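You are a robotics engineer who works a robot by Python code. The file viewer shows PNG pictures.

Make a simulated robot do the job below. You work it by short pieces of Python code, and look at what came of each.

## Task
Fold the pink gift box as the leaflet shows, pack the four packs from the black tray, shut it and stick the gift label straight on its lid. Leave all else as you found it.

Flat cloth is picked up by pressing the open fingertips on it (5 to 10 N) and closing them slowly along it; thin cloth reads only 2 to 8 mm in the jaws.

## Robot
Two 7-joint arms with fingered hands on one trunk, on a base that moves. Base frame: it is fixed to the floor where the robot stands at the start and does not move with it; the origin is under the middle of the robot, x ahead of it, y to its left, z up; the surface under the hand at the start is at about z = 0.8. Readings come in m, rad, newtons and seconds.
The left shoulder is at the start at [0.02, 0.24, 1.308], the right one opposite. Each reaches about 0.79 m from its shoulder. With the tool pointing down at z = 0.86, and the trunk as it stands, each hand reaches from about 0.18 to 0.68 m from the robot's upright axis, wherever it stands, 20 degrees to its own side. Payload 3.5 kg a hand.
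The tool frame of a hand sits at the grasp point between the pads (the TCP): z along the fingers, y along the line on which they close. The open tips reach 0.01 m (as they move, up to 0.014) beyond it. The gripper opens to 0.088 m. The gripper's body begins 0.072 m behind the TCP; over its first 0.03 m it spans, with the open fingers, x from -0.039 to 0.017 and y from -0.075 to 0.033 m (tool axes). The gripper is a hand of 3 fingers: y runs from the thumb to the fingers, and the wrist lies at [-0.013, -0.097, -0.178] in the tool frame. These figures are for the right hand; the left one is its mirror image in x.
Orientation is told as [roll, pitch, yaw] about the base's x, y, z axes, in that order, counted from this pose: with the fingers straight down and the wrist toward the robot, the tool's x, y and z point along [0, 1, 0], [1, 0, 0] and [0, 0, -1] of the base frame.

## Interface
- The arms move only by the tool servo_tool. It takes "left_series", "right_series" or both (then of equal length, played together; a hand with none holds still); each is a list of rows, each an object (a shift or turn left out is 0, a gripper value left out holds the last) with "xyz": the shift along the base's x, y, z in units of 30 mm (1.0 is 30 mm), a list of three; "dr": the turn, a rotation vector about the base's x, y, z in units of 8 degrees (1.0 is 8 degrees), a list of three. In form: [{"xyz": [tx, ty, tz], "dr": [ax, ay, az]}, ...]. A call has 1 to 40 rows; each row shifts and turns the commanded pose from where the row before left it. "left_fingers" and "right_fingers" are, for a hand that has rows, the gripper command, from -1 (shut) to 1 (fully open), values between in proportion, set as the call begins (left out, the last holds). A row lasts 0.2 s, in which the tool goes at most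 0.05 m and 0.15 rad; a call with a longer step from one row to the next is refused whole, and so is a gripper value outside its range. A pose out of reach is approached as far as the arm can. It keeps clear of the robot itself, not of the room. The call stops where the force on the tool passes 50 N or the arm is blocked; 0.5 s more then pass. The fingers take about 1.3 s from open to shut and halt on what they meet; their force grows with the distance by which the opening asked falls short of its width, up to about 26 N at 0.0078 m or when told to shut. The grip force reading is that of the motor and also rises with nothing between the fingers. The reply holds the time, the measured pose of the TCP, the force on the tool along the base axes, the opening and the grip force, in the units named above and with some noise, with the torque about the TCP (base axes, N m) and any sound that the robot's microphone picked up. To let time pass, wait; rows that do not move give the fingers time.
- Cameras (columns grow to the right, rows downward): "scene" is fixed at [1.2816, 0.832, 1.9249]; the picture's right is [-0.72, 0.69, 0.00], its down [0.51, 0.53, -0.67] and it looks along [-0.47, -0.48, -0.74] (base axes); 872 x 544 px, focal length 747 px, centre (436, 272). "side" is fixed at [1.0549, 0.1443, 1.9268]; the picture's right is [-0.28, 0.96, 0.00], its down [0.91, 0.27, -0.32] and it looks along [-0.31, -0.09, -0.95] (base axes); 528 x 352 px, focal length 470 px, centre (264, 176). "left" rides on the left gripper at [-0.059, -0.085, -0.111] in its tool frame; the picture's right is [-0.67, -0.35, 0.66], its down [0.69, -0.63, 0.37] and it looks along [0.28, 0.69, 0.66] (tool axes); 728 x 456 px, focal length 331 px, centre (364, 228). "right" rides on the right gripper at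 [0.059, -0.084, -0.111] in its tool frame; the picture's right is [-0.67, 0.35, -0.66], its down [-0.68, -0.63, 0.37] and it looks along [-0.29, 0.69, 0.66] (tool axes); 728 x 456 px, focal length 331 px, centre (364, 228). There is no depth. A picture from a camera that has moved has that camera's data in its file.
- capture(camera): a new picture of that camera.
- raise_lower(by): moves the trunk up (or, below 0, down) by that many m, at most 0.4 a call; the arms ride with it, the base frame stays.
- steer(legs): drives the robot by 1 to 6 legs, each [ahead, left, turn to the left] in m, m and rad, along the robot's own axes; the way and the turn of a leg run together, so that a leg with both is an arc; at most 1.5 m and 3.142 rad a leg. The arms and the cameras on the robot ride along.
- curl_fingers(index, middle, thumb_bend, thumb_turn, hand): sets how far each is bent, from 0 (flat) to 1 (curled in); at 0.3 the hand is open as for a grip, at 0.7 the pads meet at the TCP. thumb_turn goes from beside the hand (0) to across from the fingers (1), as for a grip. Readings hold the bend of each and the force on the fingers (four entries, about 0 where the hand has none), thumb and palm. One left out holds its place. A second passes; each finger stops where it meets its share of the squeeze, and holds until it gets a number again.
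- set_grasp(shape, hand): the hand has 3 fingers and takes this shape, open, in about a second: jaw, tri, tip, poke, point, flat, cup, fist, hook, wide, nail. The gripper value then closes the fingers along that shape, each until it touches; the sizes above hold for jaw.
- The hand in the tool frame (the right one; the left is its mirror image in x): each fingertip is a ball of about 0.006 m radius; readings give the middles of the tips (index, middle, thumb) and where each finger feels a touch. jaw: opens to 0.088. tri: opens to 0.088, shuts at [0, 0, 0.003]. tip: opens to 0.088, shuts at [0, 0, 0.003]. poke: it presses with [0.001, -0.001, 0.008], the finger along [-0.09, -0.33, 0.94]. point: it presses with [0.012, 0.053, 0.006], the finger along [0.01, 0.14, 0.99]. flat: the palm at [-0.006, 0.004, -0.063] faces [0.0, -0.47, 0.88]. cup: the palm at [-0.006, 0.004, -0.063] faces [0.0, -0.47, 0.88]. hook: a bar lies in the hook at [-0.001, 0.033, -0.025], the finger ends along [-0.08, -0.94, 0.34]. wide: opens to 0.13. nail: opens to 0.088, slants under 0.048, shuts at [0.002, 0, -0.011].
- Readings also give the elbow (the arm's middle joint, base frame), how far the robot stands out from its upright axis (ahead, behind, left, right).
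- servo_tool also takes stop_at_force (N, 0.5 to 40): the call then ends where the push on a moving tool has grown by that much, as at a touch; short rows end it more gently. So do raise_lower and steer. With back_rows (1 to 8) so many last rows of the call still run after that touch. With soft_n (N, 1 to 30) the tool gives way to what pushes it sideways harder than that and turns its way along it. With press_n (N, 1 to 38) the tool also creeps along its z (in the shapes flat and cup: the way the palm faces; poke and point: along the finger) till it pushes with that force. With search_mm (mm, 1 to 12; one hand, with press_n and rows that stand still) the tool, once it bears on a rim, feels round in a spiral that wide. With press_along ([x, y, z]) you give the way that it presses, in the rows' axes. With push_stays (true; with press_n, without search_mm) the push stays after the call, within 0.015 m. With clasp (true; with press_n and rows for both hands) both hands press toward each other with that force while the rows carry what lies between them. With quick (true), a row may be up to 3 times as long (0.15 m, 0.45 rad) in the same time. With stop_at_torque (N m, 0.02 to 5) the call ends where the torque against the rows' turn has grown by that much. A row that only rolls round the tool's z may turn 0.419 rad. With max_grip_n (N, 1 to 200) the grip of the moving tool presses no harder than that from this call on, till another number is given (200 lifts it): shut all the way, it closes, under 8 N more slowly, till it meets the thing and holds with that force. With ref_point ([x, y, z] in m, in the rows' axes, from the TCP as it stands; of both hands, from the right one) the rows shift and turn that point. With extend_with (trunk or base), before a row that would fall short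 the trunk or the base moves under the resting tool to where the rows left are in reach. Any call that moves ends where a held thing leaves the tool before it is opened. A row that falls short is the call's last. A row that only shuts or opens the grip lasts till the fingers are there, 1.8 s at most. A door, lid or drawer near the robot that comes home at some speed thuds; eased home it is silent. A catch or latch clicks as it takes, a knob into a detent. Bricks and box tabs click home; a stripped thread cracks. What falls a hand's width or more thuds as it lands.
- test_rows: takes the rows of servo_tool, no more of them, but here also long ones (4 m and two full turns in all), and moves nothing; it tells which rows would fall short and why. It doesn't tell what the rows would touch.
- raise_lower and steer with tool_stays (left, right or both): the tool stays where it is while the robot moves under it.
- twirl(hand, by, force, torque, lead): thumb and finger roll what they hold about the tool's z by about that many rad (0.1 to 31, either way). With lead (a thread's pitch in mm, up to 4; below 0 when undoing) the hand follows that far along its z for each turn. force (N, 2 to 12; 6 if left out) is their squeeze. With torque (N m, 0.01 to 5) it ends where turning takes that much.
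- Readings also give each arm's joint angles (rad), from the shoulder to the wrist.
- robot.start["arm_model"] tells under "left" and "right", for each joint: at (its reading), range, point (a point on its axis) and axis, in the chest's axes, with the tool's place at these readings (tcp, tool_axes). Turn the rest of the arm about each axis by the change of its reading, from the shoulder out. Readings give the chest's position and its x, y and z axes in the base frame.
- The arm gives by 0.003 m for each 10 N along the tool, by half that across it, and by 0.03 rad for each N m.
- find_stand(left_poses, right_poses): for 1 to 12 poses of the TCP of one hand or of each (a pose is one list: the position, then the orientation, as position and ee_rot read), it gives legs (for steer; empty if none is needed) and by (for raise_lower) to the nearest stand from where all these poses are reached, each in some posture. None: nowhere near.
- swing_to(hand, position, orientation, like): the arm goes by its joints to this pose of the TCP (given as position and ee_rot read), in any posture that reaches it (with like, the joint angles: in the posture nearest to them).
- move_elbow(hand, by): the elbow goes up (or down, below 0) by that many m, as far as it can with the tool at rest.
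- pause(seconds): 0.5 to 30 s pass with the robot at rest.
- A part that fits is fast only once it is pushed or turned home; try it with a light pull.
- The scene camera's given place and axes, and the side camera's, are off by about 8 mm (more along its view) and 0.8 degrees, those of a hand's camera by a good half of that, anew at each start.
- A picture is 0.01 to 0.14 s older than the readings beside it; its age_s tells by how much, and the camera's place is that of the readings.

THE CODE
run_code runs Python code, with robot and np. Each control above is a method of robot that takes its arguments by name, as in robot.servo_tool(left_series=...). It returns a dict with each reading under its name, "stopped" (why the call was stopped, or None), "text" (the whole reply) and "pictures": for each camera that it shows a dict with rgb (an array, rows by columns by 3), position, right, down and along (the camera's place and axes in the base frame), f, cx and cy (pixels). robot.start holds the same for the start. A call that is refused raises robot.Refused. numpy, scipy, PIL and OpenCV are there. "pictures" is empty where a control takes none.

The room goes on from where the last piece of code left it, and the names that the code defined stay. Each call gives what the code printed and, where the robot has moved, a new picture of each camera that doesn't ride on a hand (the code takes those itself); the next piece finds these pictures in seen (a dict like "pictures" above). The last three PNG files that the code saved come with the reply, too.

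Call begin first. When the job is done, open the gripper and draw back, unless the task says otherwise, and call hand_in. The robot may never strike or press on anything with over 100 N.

Request:
begin()

```text
The code runs in /workdir/runs/start0.
time: 0.0
left_position: [0.3778, 0.2119, 1.0847]
left_ee_rot: [0.001, 0.001, -0.001]
left_wrist_force: [-0.3, -0.1, -0.6]
left_ft_torque: [0.04, 0.02, 0.01]
left_gripper_width: 0.0878
left_gripper_force: 0.0
left_shape: jaw
left_bend: [0.3, 0.3, 0.3, 0.97]
left_finger forces: [0.0, 0.0, 0.1, 0.0, 0.0, 0.0]
left_fingertips: [[-0.0052, 0.0493, 0.0021], [0.0085, 0.0502, 0.0025], [-0.0005, -0.0492, 0.0013]]
left_joint angles: [0.284, -0.093, 0.061, 2.416, 1.04, -2.707, 1.086]
left_elbow: [0.1216, 0.2097, 1.0236]
right_position: [0.3966, -0.0842, 1.0076]
right_ee_rot: [-0.003, 0.002, 0.001]
right_wrist_force: [0.2, 0.0, 0.3]
right_ft_torque: [0.02, 0.01, 0.01]
right_gripper_width: 0.0876
right_gripper_force: 0.0
right_shape: jaw
right_bend: [0.3, 0.3, 0.3, 0.97]
right_finger forces: [0.0, 0.0, 0.0, 0.0, 0.0, 0.0]
right_fingertips: [[0.0052, 0.0485, 0.0019], [-0.0093, 0.0502, 0.0022], [0.0006, -0.0497, 0.0008]]
right_joint angles: [0.218, -0.021, -0.442, 2.126, 0.503, -2.145, 1.157]
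right_elbow: [0.1006, -0.2175, 1.0178]
trunk travel left (down, up): [-0.381, 0.074]
robot x, y, heading: [0.0038, 0.0019, 0.004]
stands out: [0.46, 0.23, 0.303, 0.3]
chest position: [-0.0245, 0.0003, 1.3071]
chest axes: [[0.9999, 0.0, -0.0171], [0.0, 1.0, -0.0002], [0.0171, 0.0002, 0.9999]]
at 0 s; pictures: scene, side
```

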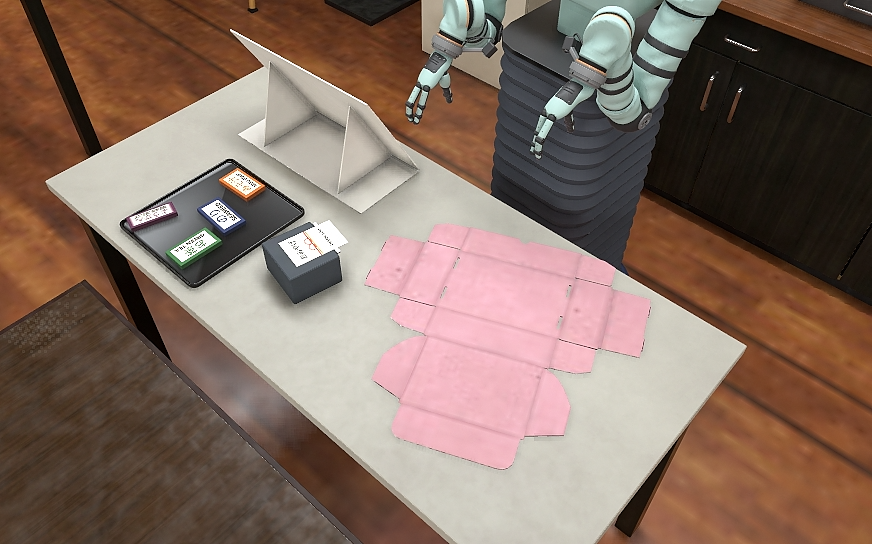

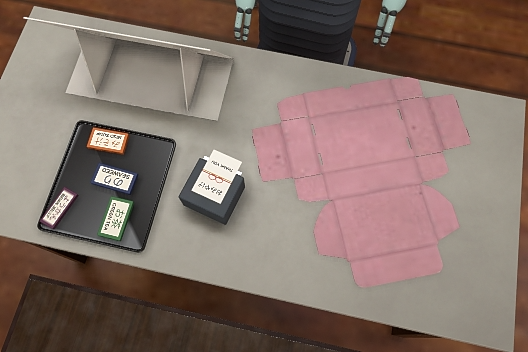

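```python
from PIL import Image
import cv2, json
print(robot.start.keys())
print(robot.start['arm_model'])
for c in ['left','right']:
    r=robot.capture(camera=c)
    p=r['pictures'][c]
    print({k:v for k,v in p.items() if k!='rgb'})
    Image.fromarray(p['rgb']).save(f'{c}.png')
print(r['text'])
```

```text
dict_keys(['stopped', 'text', 'time', 'left_position', 'left_ee_rot', 'left_wrist_force', 'left_ft_torque', 'left_gripper_width', 'left_gripper_force', 'left_shape', 'left_bend', 'left_finger forces', 'left_fingertips', 'left_joint angles', 'left_elbow', 'right_position', 'right_ee_rot', 'right_wrist_force', 'right_ft_torque', 'right_gripper_width', 'right_gripper_force', 'right_shape', 'right_bend', 'right_finger forces', 'right_fingertips', 'right_joint angles', 'right_elbow', 'trunk travel left (down, up)', 'robot x, y, heading', 'stands out', 'chest position', 'chest axes', 'pictures', 'arm_model'])
{'left': {'at': [0.28466, -0.09215, 0.06161, 2.41536, 1.04039, -2.70701, 1.08559], 'range': [[-1.15192, 2.96706], [-0.40143, 2.56563], [-2.56563, 2.56563], [0.03491, 2.51327], [-2.86234, 2.86234], [-2.86234, 2.86234], [-3.00197, 3.00197]], 'point': [[0.0384, 0.1727, 0.0012], [0.044, 0.2399, 0.002], [0.0675, 0.2306, -0.0847], [0.1503, 0.2083, -0.2794], [0.2169, 0.2115, -0.2104], [0.3035, 0.2237, -0.0368], [0.3373, 0.2237, -0.0802]], 'axis': [[0.0004, -0.9553, -0.2957], [0.9595, -0.083, 0.2694], [-0.2606, 0.1028, 0.96], [-0.048, -0.9945, 0.0935], [-0.4454, -0.0624, -0.8931], [-0.9116, -0.4037, -0.0772], [-0.6153, -0.0002, 0.7883]], 'slides': [False, False, False, False, False, False, False], 'tcp': [0.4033, 0.211, -0.213], 'tool_axes': [[0.0001, 1.0, 0.0003], [0.9999, -0.0001, 0.017], [0.017, 0.0003, -0.9999]]}, 'right': {'at': [0.21817, -0.02094, -0.44157, 2.12546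, 0.50318, -2.14553, 1.1575], 'range': [[-1.15192, 2.96706], [-0.40143, 2.56563], [-2.56563, 2.56563], [0.03491, 2.51327], [-2.86234, 2.86234], [-2.86234, 2.86234], [-3.00197, 3.00197]], 'point': [[0.0384, -0.1733, 0.0011], [0.0427, -0.2406, 0.0016], [0.0614, -0.238, -0.0868], [0.1296, -0.2182, -0.2873], [0.204, -0.1738, -0.2462], [0.3238, -0.0967, -0.114], [0.3577, -0.0967, -0.1574]], 'axis': [[-0.0004, -0.9554, 0.2953], [-0.976, -0.0639, -0.208], [0.2066, 0.0279, -0.978], [0.4789, -0.8745, 0.0762], [0.6164, 0.3969, 0.6801], [0.9326, -0.3485, 0.0935], [0.615, -0.0009, -0.7885]], 'slides': [False, False, False, False, False, False, False], 'tcp': [0.4237, -0.0842, -0.2902], 'tool_axes': [[0.0009, 1.0, -0.0004], [0.9999, -0.0008, 0.0167], [0.0167, -0.0005, -0.9999]]}}
{'position': array([0.2919, 0.1535, 1.195 ]), 'right': array([-0.3492, -0.6702, -0.655 ]), 'down': array([-0.6291,  0.6857, -0.3662]), 'along': array([ 0.6945,  0.2843, -0.661 ]), 'f': 330.8, 'cx': 364.0, 'cy': 228.0, 'age_s': 0.016}
{'position': array([ 0.3127, -0.0258,  1.1182]), 'right': array([ 0.3485, -0.6694,  0.6561]), 'down': array([-0.6301, -0.6854, -0.3646]), 'along': array([ 0.6938, -0.2865, -0.6607]), 'f': 330.8, 'cx': 364.0, 'cy': 228.0, 'age_s': 0.041}
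taken
at 0 s; pictures: left.png, right.png
```

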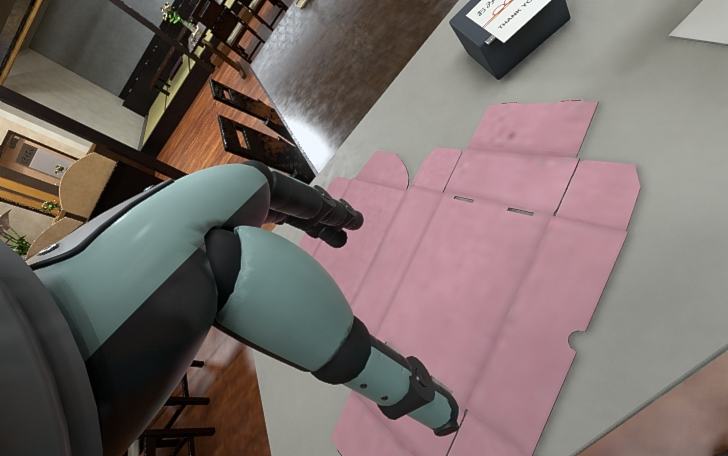

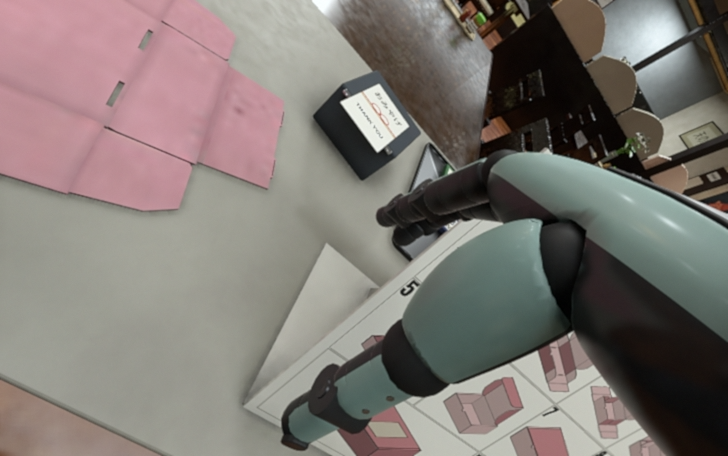

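```python
from scipy.spatial.transform import Rotation as Rot
import time
R0=np.array([[0,1,0],[1,0,0],[0,0,-1]],float).T
def rpy2R(e): return Rot.from_euler('xyz',e).as_matrix()@R0
def R2rpy(R): return Rot.from_matrix(R@R0.T).as_euler('xyz')
def ray(p,u,v):
    d=np.array(p['along'])+np.array(p['right'])*(u-p['cx'])/p['f']+np.array(p['down'])*(v-p['cy'])/p['f']
    return np.array(p['position']),d/np.linalg.norm(d)
def onz(p,u,v,z=0.8):
    o,d=ray(p,u,v); return o+d*(z-o[2])/d[2]
def proj(p,X):
    X=np.array(X,float)-np.array(p['position'])
    z=X@np.array(p['along'])
    return np.stack([p['cx']+p['f']*(X@np.array(p['right']))/z,p['cy']+p['f']*(X@np.array(p['down']))/z],-1)
def tri(*obs):
    A=np.zeros((3,3));b=np.zeros(3)
    for p,u,v in obs:
        o,d=ray(p,u,v);M=np.eye(3)-np.outer(d,d);A+=M;b+=M@o
    X=np.linalg.solve(A,b)
    return X,[np.round(proj(p,X)-[u,v],1) for p,u,v in obs]
np.set_printoptions(precision=4,suppress=True,linewidth=150)
S0=robot.start['pictures']
sc,sd=S0['scene'],S0['side']
print('leaflet top', tri((sc,231,29),(sd,24,18)), tri((sc,367,104),(sd,210,50)))
print('leaf base', tri((sc,238,135),(sd,66,93)), tri((sc,360,212),(sd,220,120)), tri((sc,419,172),(sd,233,57)))
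for n,a,b in [('lid corner',(393,435),(356,286)),('flapR',(364,284),(261,180)),('flapL',(642,356),(471,144)),('flapL2',(651,298),(456,95)),('flapR2',(386,235),(251,128))]:
    print(n,tri((sc,*a),(sd,*b)))
def up(p,box,s=3,name='a.png'):
    x0,y0,x1,y1=box
    im=Image.fromarray(p['rgb']).crop(box).resize((int((x1-x0)*s),int((y1-y0)*s)),Image.LANCZOS); im.save(name)
up(sc,(350,210,670,480),3,'a.png')
up(sd,(30,60,490,300),2.5,'b.png')
up(sc,(110,140,360,320),4,'c.png')
```

```text
leaflet top (array([ 0.5813, -0.5279,  1.0885]), [array([-0.6,  0.3]), array([ 0.3, -0.5])]) (array([ 0.5413, -0.1249,  1.0811]), [array([-0.1,  0.1]), array([ 0. , -0.1])])
leaf base (array([ 0.6226, -0.5247,  0.832 ]), [array([ 0.4, -0.2]), array([-0.3,  0.3])]) (array([ 0.5892, -0.1117,  0.841 ]), [array([ 1.5, -0.9]), array([-0.8,  1.2])]) (array([ 0.389 , -0.1426,  0.8159]), [array([ 1.6, -1.2]), array([-0.8,  1.5])])
lid corner (array([0.8863, 0.3182, 0.8078]), [array([-0.1,  0.1]), array([ 0.1, -0.1])])
flapR (array([0.7044, 0.0322, 0.8172]), [array([ 0.8, -0.5]), array([-0.4,  0.6])])
flapL (array([0.4607, 0.5179, 0.8231]), [array([-0.1,  0.1]), array([ 0.1, -0.1])])
flapL2 (array([0.3446, 0.4543, 0.8382]), [array([ 0.8, -0.6]), array([-0.4,  0.7])])
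flapR2 (array([ 0.5847, -0.0321,  0.828 ]), [array([ 2.3, -1.5]), array([-1.2,  1.9])])
at 0 s; pictures: a.png, b.png, c.png
```

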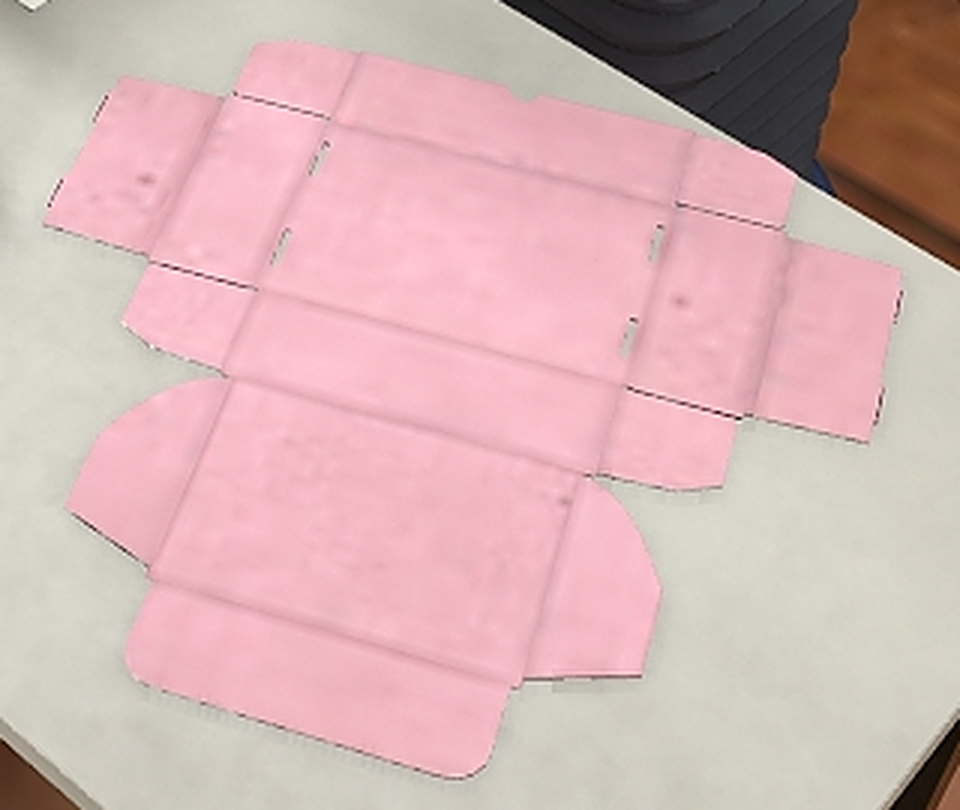

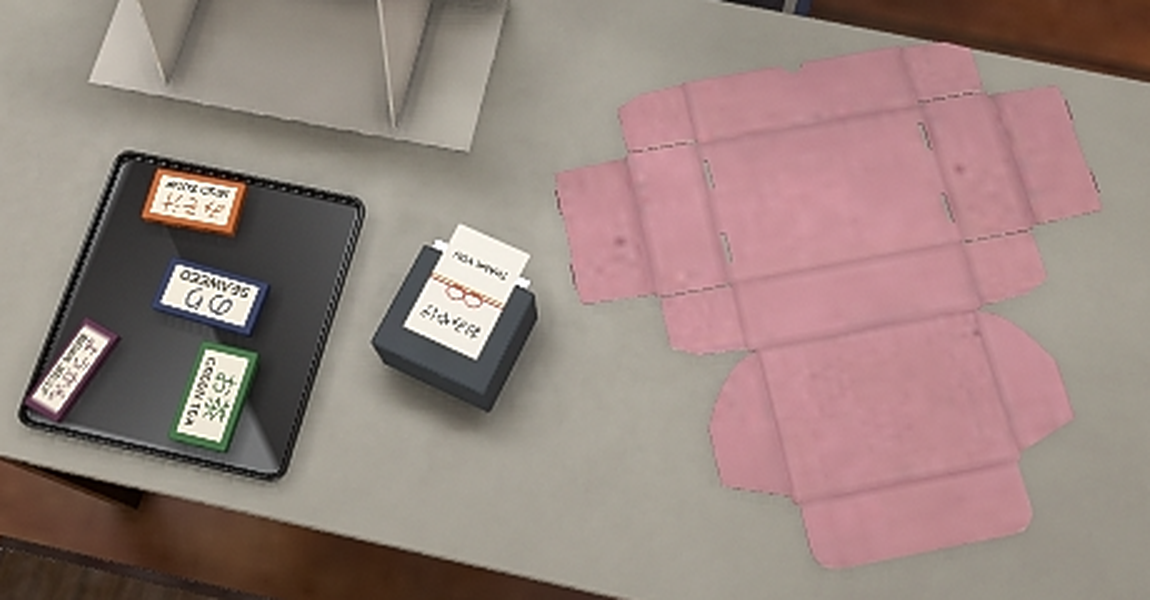

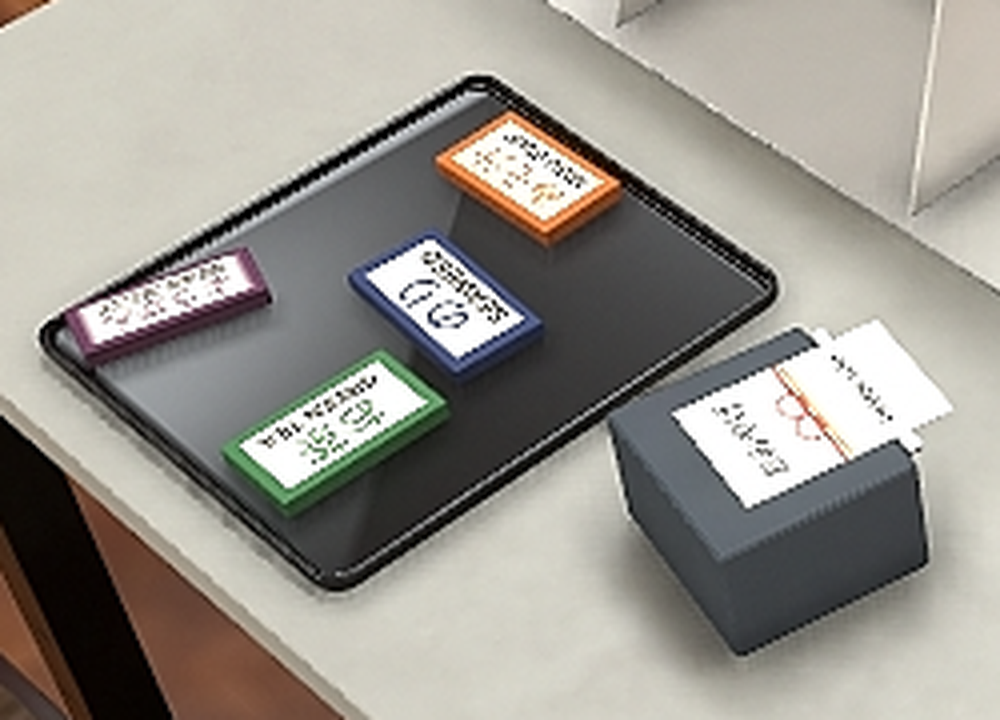

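```python
ST={'r':robot.start}
def keep(r):
    if r.get('left_position') is not None: ST['r']=r
    return r
def pos(h): return np.array(ST['r'][h+'_position'])
def rot(h): return rpy2R(ST['r'][h+'_ee_rot'])
def brief(r=None,hs=('left','right')):
    r=r or ST['r']
    for h in hs:
        print(h,'p',np.array(r[h+'_position']),'e',np.round(np.degrees(r[h+'_ee_rot']),1),'F',r[h+'_wrist_force'],'w',r[h+'_gripper_width'],'ff',r[h+'_finger forces'])
    print('t',r['time'],'stopped',r['stopped'])
def rows_between(p0,Ra,p1,Rb,n):
    dv=Rot.from_matrix(Rb@Ra.T).as_rotvec()
    return [{'xyz':list((np.array(p1)-p0)/n/0.03),'dr':list(np.degrees(dv)/n/8)} for _ in range(n)]
def nrows(p0,Ra,p1,Rb,step=0.03,astep=0.12):
    return max(1,int(np.ceil(max(np.linalg.norm(np.array(p1)-p0)/step,Rot.from_matrix(Rb@Ra.T).magnitude()/astep))))
def mkrows(h,way,step=0.03,astep=0.12):
    p,R=pos(h),rot(h);rows=[]
    for w in way:
        p1=np.array(w[0],float) if w[0] is not None else p; R1=w[1] if len(w)>1 and w[1] is not None else R
        rows+=rows_between(p,R,p1,R1,nrows(p,R,p1,R1,step,astep));p,R=p1,R1
    return rows
def go(h,p=None,R=None,step=0.03,astep=0.12,f=None,way=None,quiet=False,**kw):
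    rows=mkrows(h,way or [(p,R)],step,astep)
    while rows:
        a={h+'_series':rows[:40]};rows=rows[40:]
        if f is not None:a[h+'_fingers']=f
        r=keep(robot.servo_tool(**a,**kw))
        if r['stopped']:break
    if not quiet: brief(r,(h,))
    return r
def test(h,p=None,R=None,way=None):
    rows=mkrows(h,way or [(p,R)],0.045,0.14)
    r=robot.test_rows(**{h+'_series':rows[:40]});print(r['text']);return r
def cap(c,name=None,s=1):
    r=robot.capture(camera=c);p=r['pictures'][c]
    im=Image.fromarray(p['rgb'])
    if s!=1: im=im.resize((int(im.width*s),int(im.height*s)),Image.LANCZOS)
    if name!='': im.save(name or f'{c}.png')
    return p
CAM={}
for h,pp in (('left',[-0.059,-0.085,-0.111]),('right',[0.059,-0.084,-0.111])):
    p=robot.capture(camera=h)['pictures'][h];R=rot(h)
    CAM[h]=(R.T@(p['position']-pos(h)),R.T@np.array([p['right'],p['down'],p['along']]).T)
    print(CAM[h])
def campose(h,cpos,look,upv=(0,0,1),pix=(364,228),roll=0):
    # tool pose so that point look appears at pix
    d=np.array(look,float)-cpos;d/=np.linalg.norm(d)
    r_=np.cross(d,upv);r_/=np.linalg.norm(r_);dn=np.cross(d,r_)
    C=np.array([r_,dn,d]).T@Rot.from_euler('z',roll,degrees=True).as_matrix()
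    v=np.array([(pix[0]-364)/331,(pix[1]-228)/331,1]);v/=np.linalg.norm(v)
    Q,_=Rot.align_vectors([[0,0,1]],[v])
    C=C@Q.as_matrix()
    R=C@CAM[h][1].T
    U,_,V=np.linalg.svd(R);R=U@V
    return np.array(cpos)-R@CAM[h][0],R
for roll in (-90,-60,-30,0):
    p,R=campose('right',np.array([0.22,-0.3,1.15]),[0.48,-0.33,0.95],pix=(230,200),roll=roll)
    print(roll,p,np.degrees(R2rpy(R)),'wrist',p+R@[-0.013,-0.097,-0.178])
    test('right',p,R)
```

```text
(array([-0.0584, -0.086 , -0.1103]), array([[-0.6712,  0.6847,  0.2843],
       [-0.3479, -0.6294,  0.6949],
       [ 0.6547,  0.3675,  0.6606]]))
(array([ 0.0582, -0.0841, -0.1106]), array([[-0.6717, -0.6837, -0.2852],
       [ 0.3465, -0.6301,  0.6948],
       [-0.6548,  0.3679,  0.6602]]))
-90 [ 0.3538 -0.3547  1.1078] [-36.97    -7.3746  29.1469] wrist [ 0.2059 -0.3265  1.2442]
right hand would fall short: row 5, 6, 7 (row 5: joint 4 at its end (1 is at the shoulder); short by 0.02 m and 0.052 rad; another posture of the arm reaches the last pose; with extend_with the robot looks for a place from which the rows are in reach)
right fingertips at the last pose, as now bent (base frame): [[0.394, -0.328, 1.111], [0.4, -0.338, 1.118], [0.31, -0.379, 1.102]]
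-60 [ 0.3356 -0.373   1.0869] [-14.8159 -17.1897   5.8785] wrist [ 0.1885 -0.3551  1.2258]
right hand would fall short: row 5, 6, 7 (row 5: joint 4 at its end (1 is at the shoulder); short by 0.038 m and 0.052 rad; another posture of the arm reaches the last pose; with extend_with the robot looks for a place from which the rows are in reach)
right fingertips at the last pose, as now bent (base frame): [[0.381, -0.364, 1.099], [0.383, -0.378, 1.102], [0.287, -0.378, 1.072]]
-30 [ 0.3152 -0.3751  1.0607] [ 10.0315 -16.986  -20.0101] wrist [ 0.1656 -0.3672  1.1978]
right hand would fall short: row 5, 6, 7 (row 5: joint 4 at its end (1 is at the shoulder); short by 0.042 m and 0.07 rad; another posture of the arm reaches the last pose; with extend_with the robot looks for a place from which the rows are in reach)
right fingertips at the last pose, as now bent (base frame): [[0.36, -0.386, 1.075], [0.357, -0.4, 1.072], [0.269, -0.359, 1.046]]
0 [ 0.2981 -0.3604  1.0363] [ 31.9985  -6.8383 -43.0976] wrist [ 0.1433 -0.3598  1.1678]
right hand would fall short: row 4, 5, 6, 7 (row 4: joint 4 at its end (1 is at the shoulder); short by 0.009 m and 0.035 rad; another posture of the arm reaches the last pose; with extend_with the robot looks for a place from which the rows are in reach)
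right fingertips at the last pose, as now bent (base frame): [[0.336, -0.39, 1.044], [0.329, -0.399, 1.036], [0.261, -0.326, 1.031]]
at 0 s; pictures: scene, side
```

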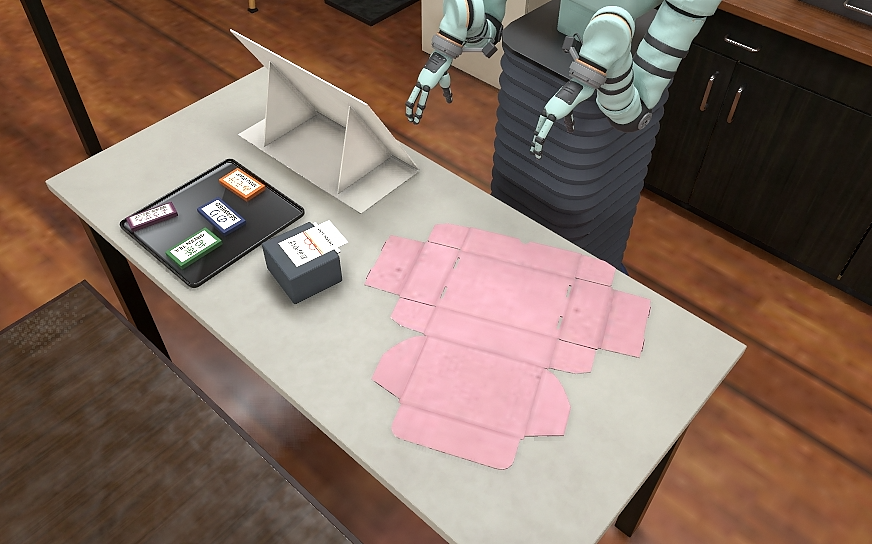

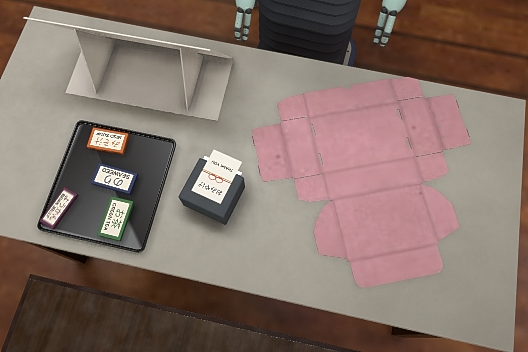

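```python
p,R=campose('right',np.array([0.21,-0.3,1.05]),[0.48,-0.33,0.95],pix=(230,200),roll=-30)
print(p,np.degrees(R2rpy(R)))
way=[([0.33,-0.12,1.01],None),(p,R)]
t=test('right',way=way)
if 'short' not in t['text']:
    go('right',way=way)
    P=cap('right',s=2)
```

```text
[ 0.3272 -0.3771  0.9952] [ 14.7561 -33.6297 -21.8105]
every row is in reach
right fingertips at the last pose, as now bent (base frame): [[0.366, -0.388, 1.023], [0.364, -0.401, 1.02], [0.288, -0.362, 0.968]]
right p [ 0.3281 -0.3767  0.9967] e [ 14.9 -33.5 -21.9] F [1.4, -0.8, -0.7] w 0.0879 ff [0.0, 0.1, 0.0, 0.1, 0.0, 0.0]
t 3.6 stopped None
at 4 s; pictures: scene, side, right.png
```

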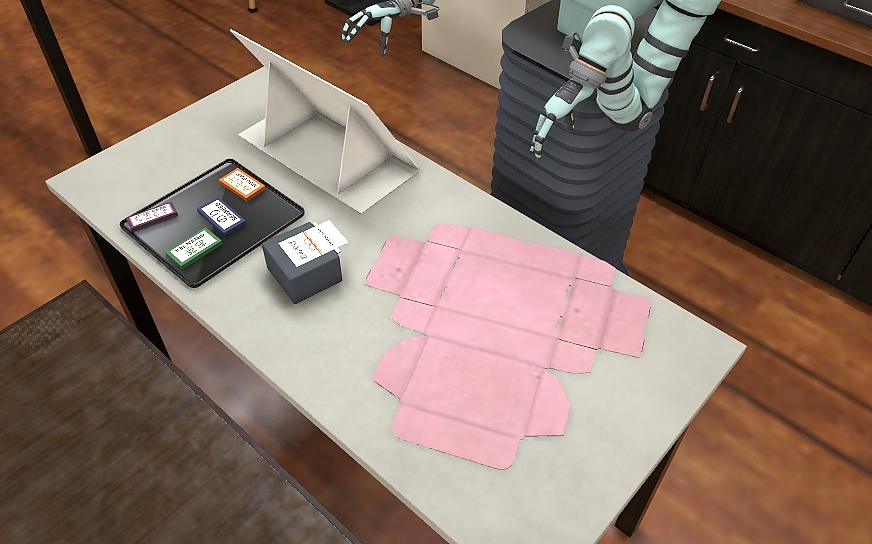

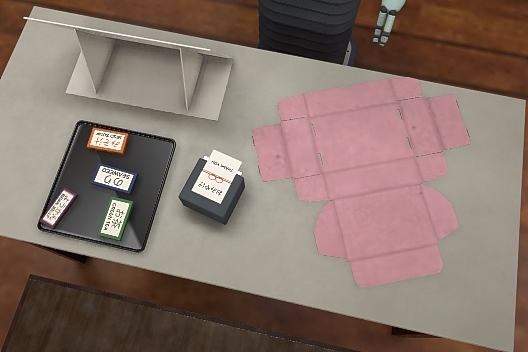

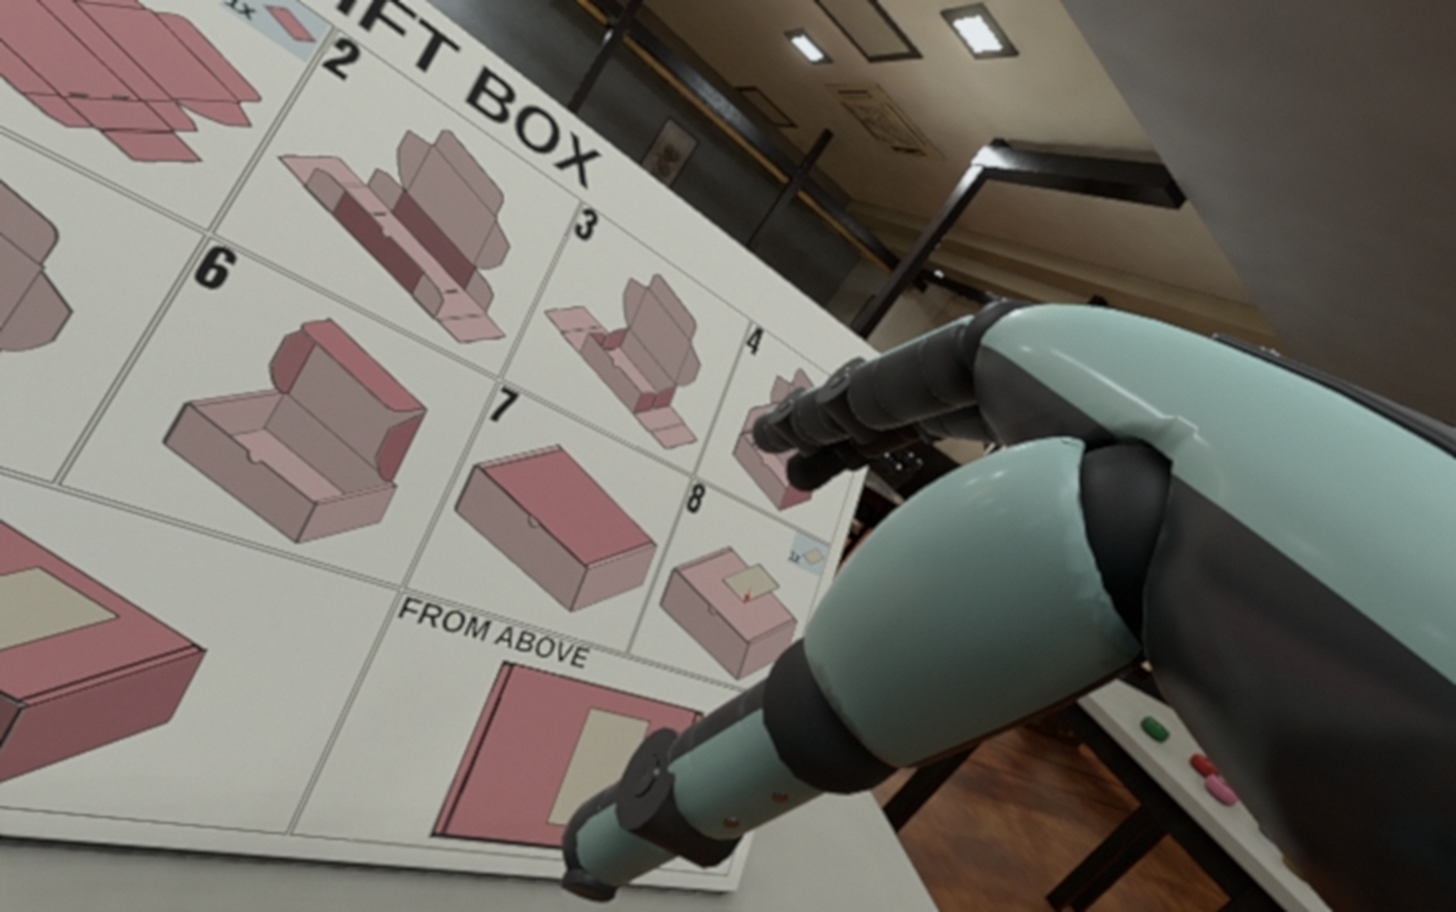

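```python
def rect(p,O,ex,ey,w,h,ppm=3000):
    uu,vv=np.meshgrid(np.arange(int(w*ppm))/ppm,np.arange(int(h*ppm))/ppm)
    X=np.array(O)+uu[...,None]*np.array(ex)+vv[...,None]*np.array(ey)
    q=proj(p,X).astype(np.float32)
    return cv2.remap(p['rgb'],q[...,0],q[...,1],cv2.INTER_CUBIC)
A=np.array([0.5413,-0.1249,1.075]);B=np.array([0.5813,-0.5279,1.075]);C=np.array([0.385,-0.1426,0.805])
ex=(B-A)/np.linalg.norm(B-A);ey=C-A;ey-=ex*(ey@ex);ey/=np.linalg.norm(ey)
LP=[P]
for i,(cp,lk) in enumerate([([0.23,-0.25,1.05],[0.48,-0.22,0.97]),([0.25,-0.40,1.03],[0.5,-0.44,0.93])]):
    p,R=campose('right',np.array(cp),lk,pix=(240,190),roll=-30)
    print(p)
    go('right',p,R)
    P=cap('right','');LP.append(P)
    Image.fromarray(rect(P,A-0.03*ex-0.03*ey,ex,ey,0.47,0.38)).save(f'leaf{i}.png')
```

```text
[ 0.3623 -0.297   0.9955]
right p [ 0.3616 -0.2985  0.9941] e [ 15.7 -34.1  -9. ] F [-0.9, -0.6, -0.1] w 0.0879 ff [0.0, 0.1, 0.0, 0.0, 0.0, 0.1]
t 5.3 stopped None
[ 0.3603 -0.4809  0.967 ]
right p [ 0.3599 -0.4784  0.9695] e [ 14.2 -29.9 -24. ] F [0.5, 0.0, -0.7] w 0.0879 ff [0.0, 0.0, 0.0, 0.1, 0.0, 0.0]
t 7.8 stopped None
at 8 s; pictures: scene, side, leaf0.png, leaf1.png
```

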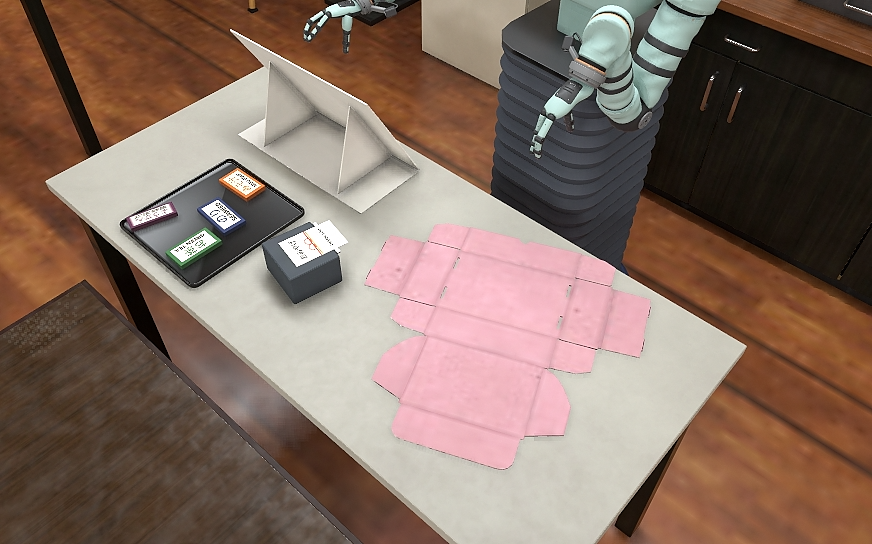

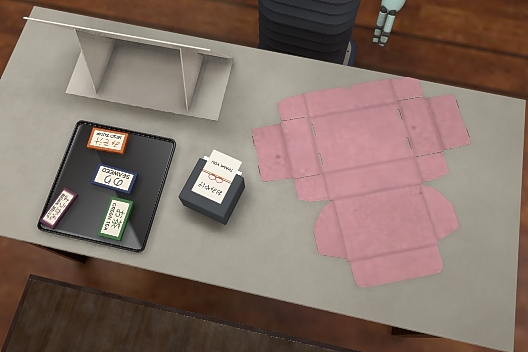

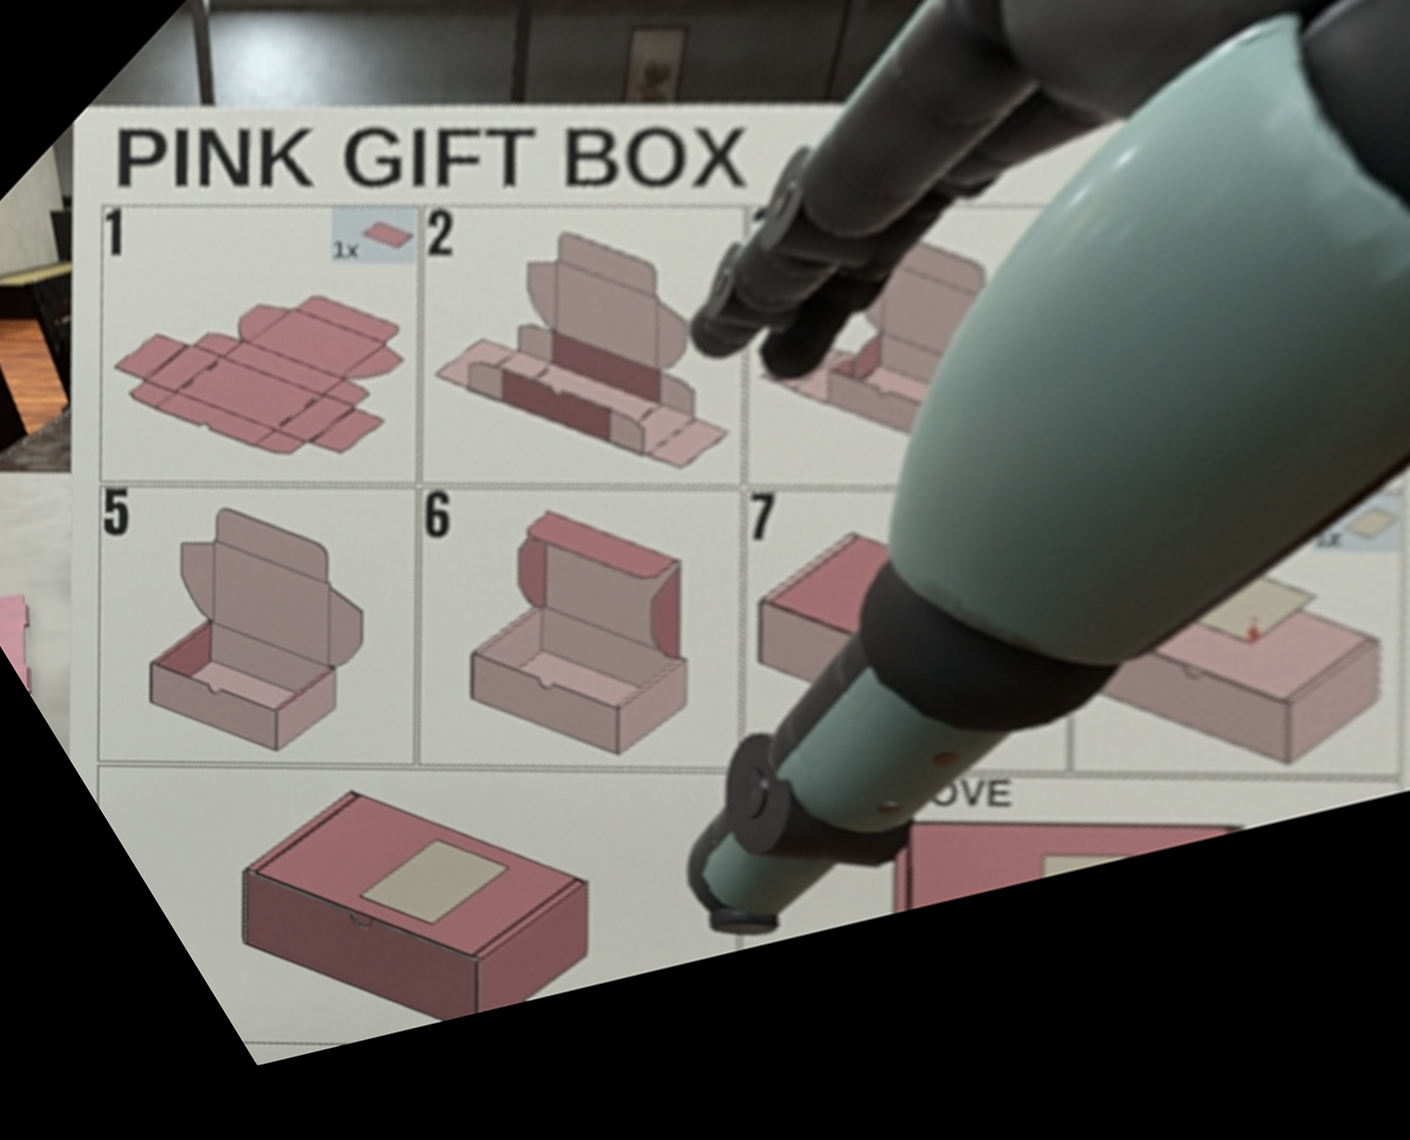

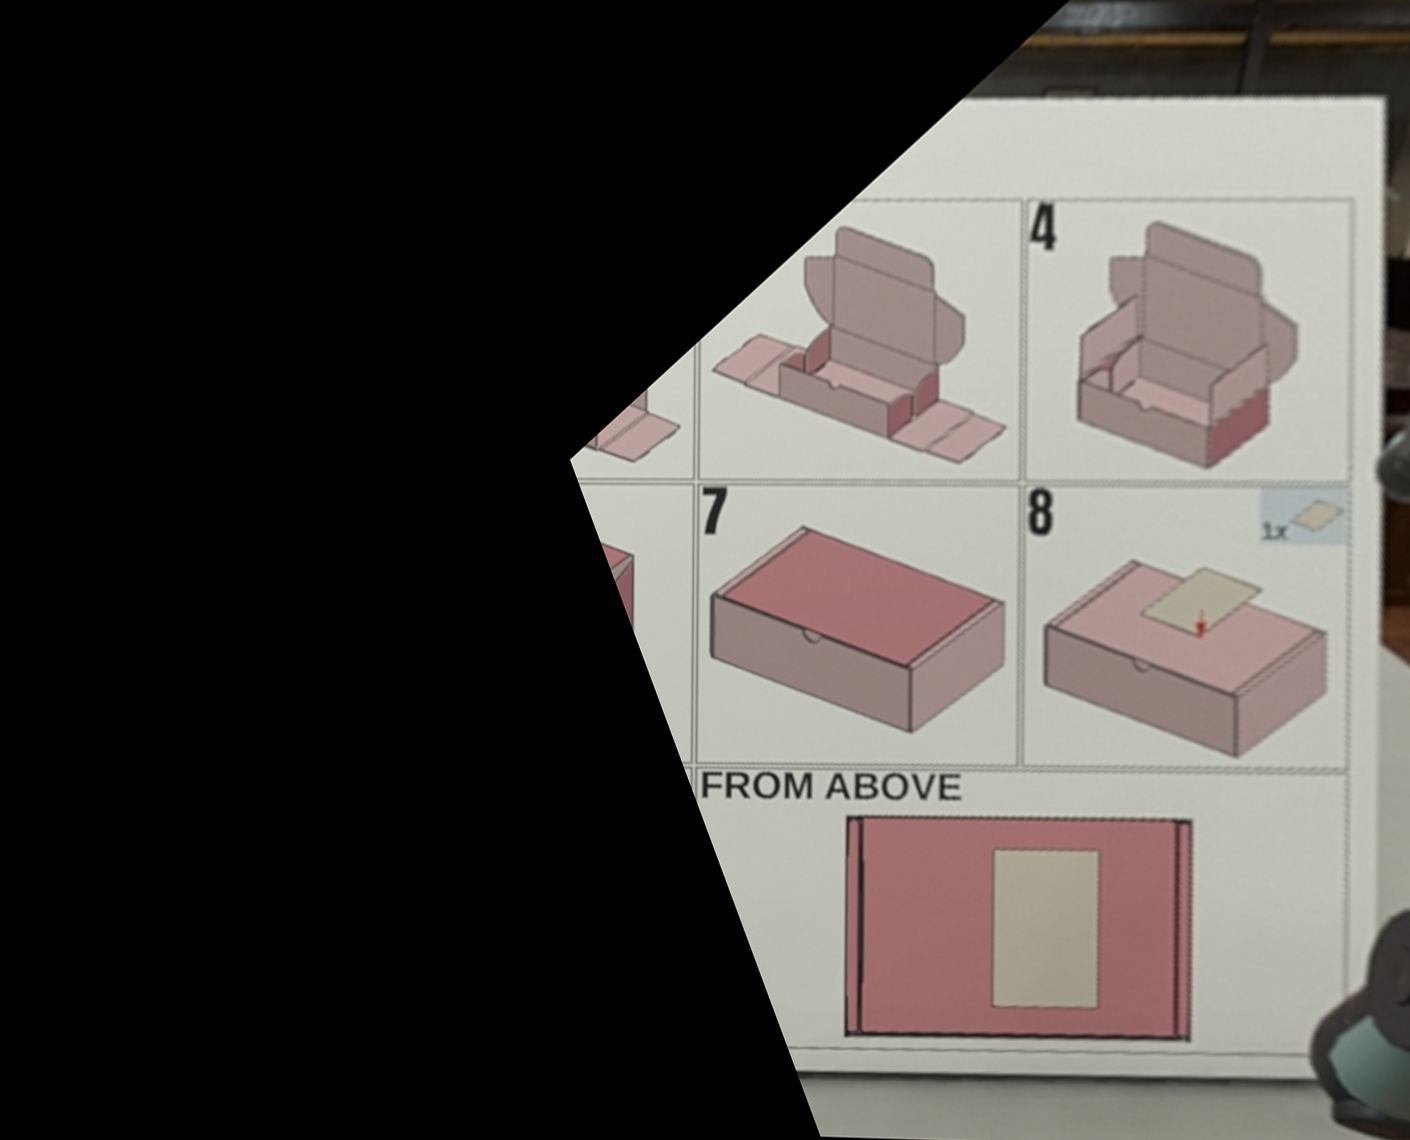

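```python
go('right',way=[([0.32,-0.3,1.0],None),([0.33,-0.08,1.02],R0),([0.42,0.0,1.05],R0)])
PR=cap('right','r.png',2)
def topview(p,x0,x1,y0,y1,z=0.8,ppm=1500):
    # image: up=+x, left=+y
    return rect(p,[x1,y1,z],[0,-1,0],[-1,0,0],y1-y0,x1-x0,ppm)
Image.fromarray(topview(sc,0.25,0.98,-0.12,0.62)).save('a.png')
Image.fromarray(topview(sd,0.25,0.98,-0.12,0.62)).save('b.png')
```

```text
right p [ 0.3242 -0.2452  1.0069] e [  8.5 -22.9 -16.3] F [0.0, 0.9, -0.2] w 0.0879 ff [0.1, 0.1, 0.1, 0.0, 0.0, 0.0]
t 10.5 stopped None
at 11 s; pictures: scene, side, r.png, a.png, b.png
```

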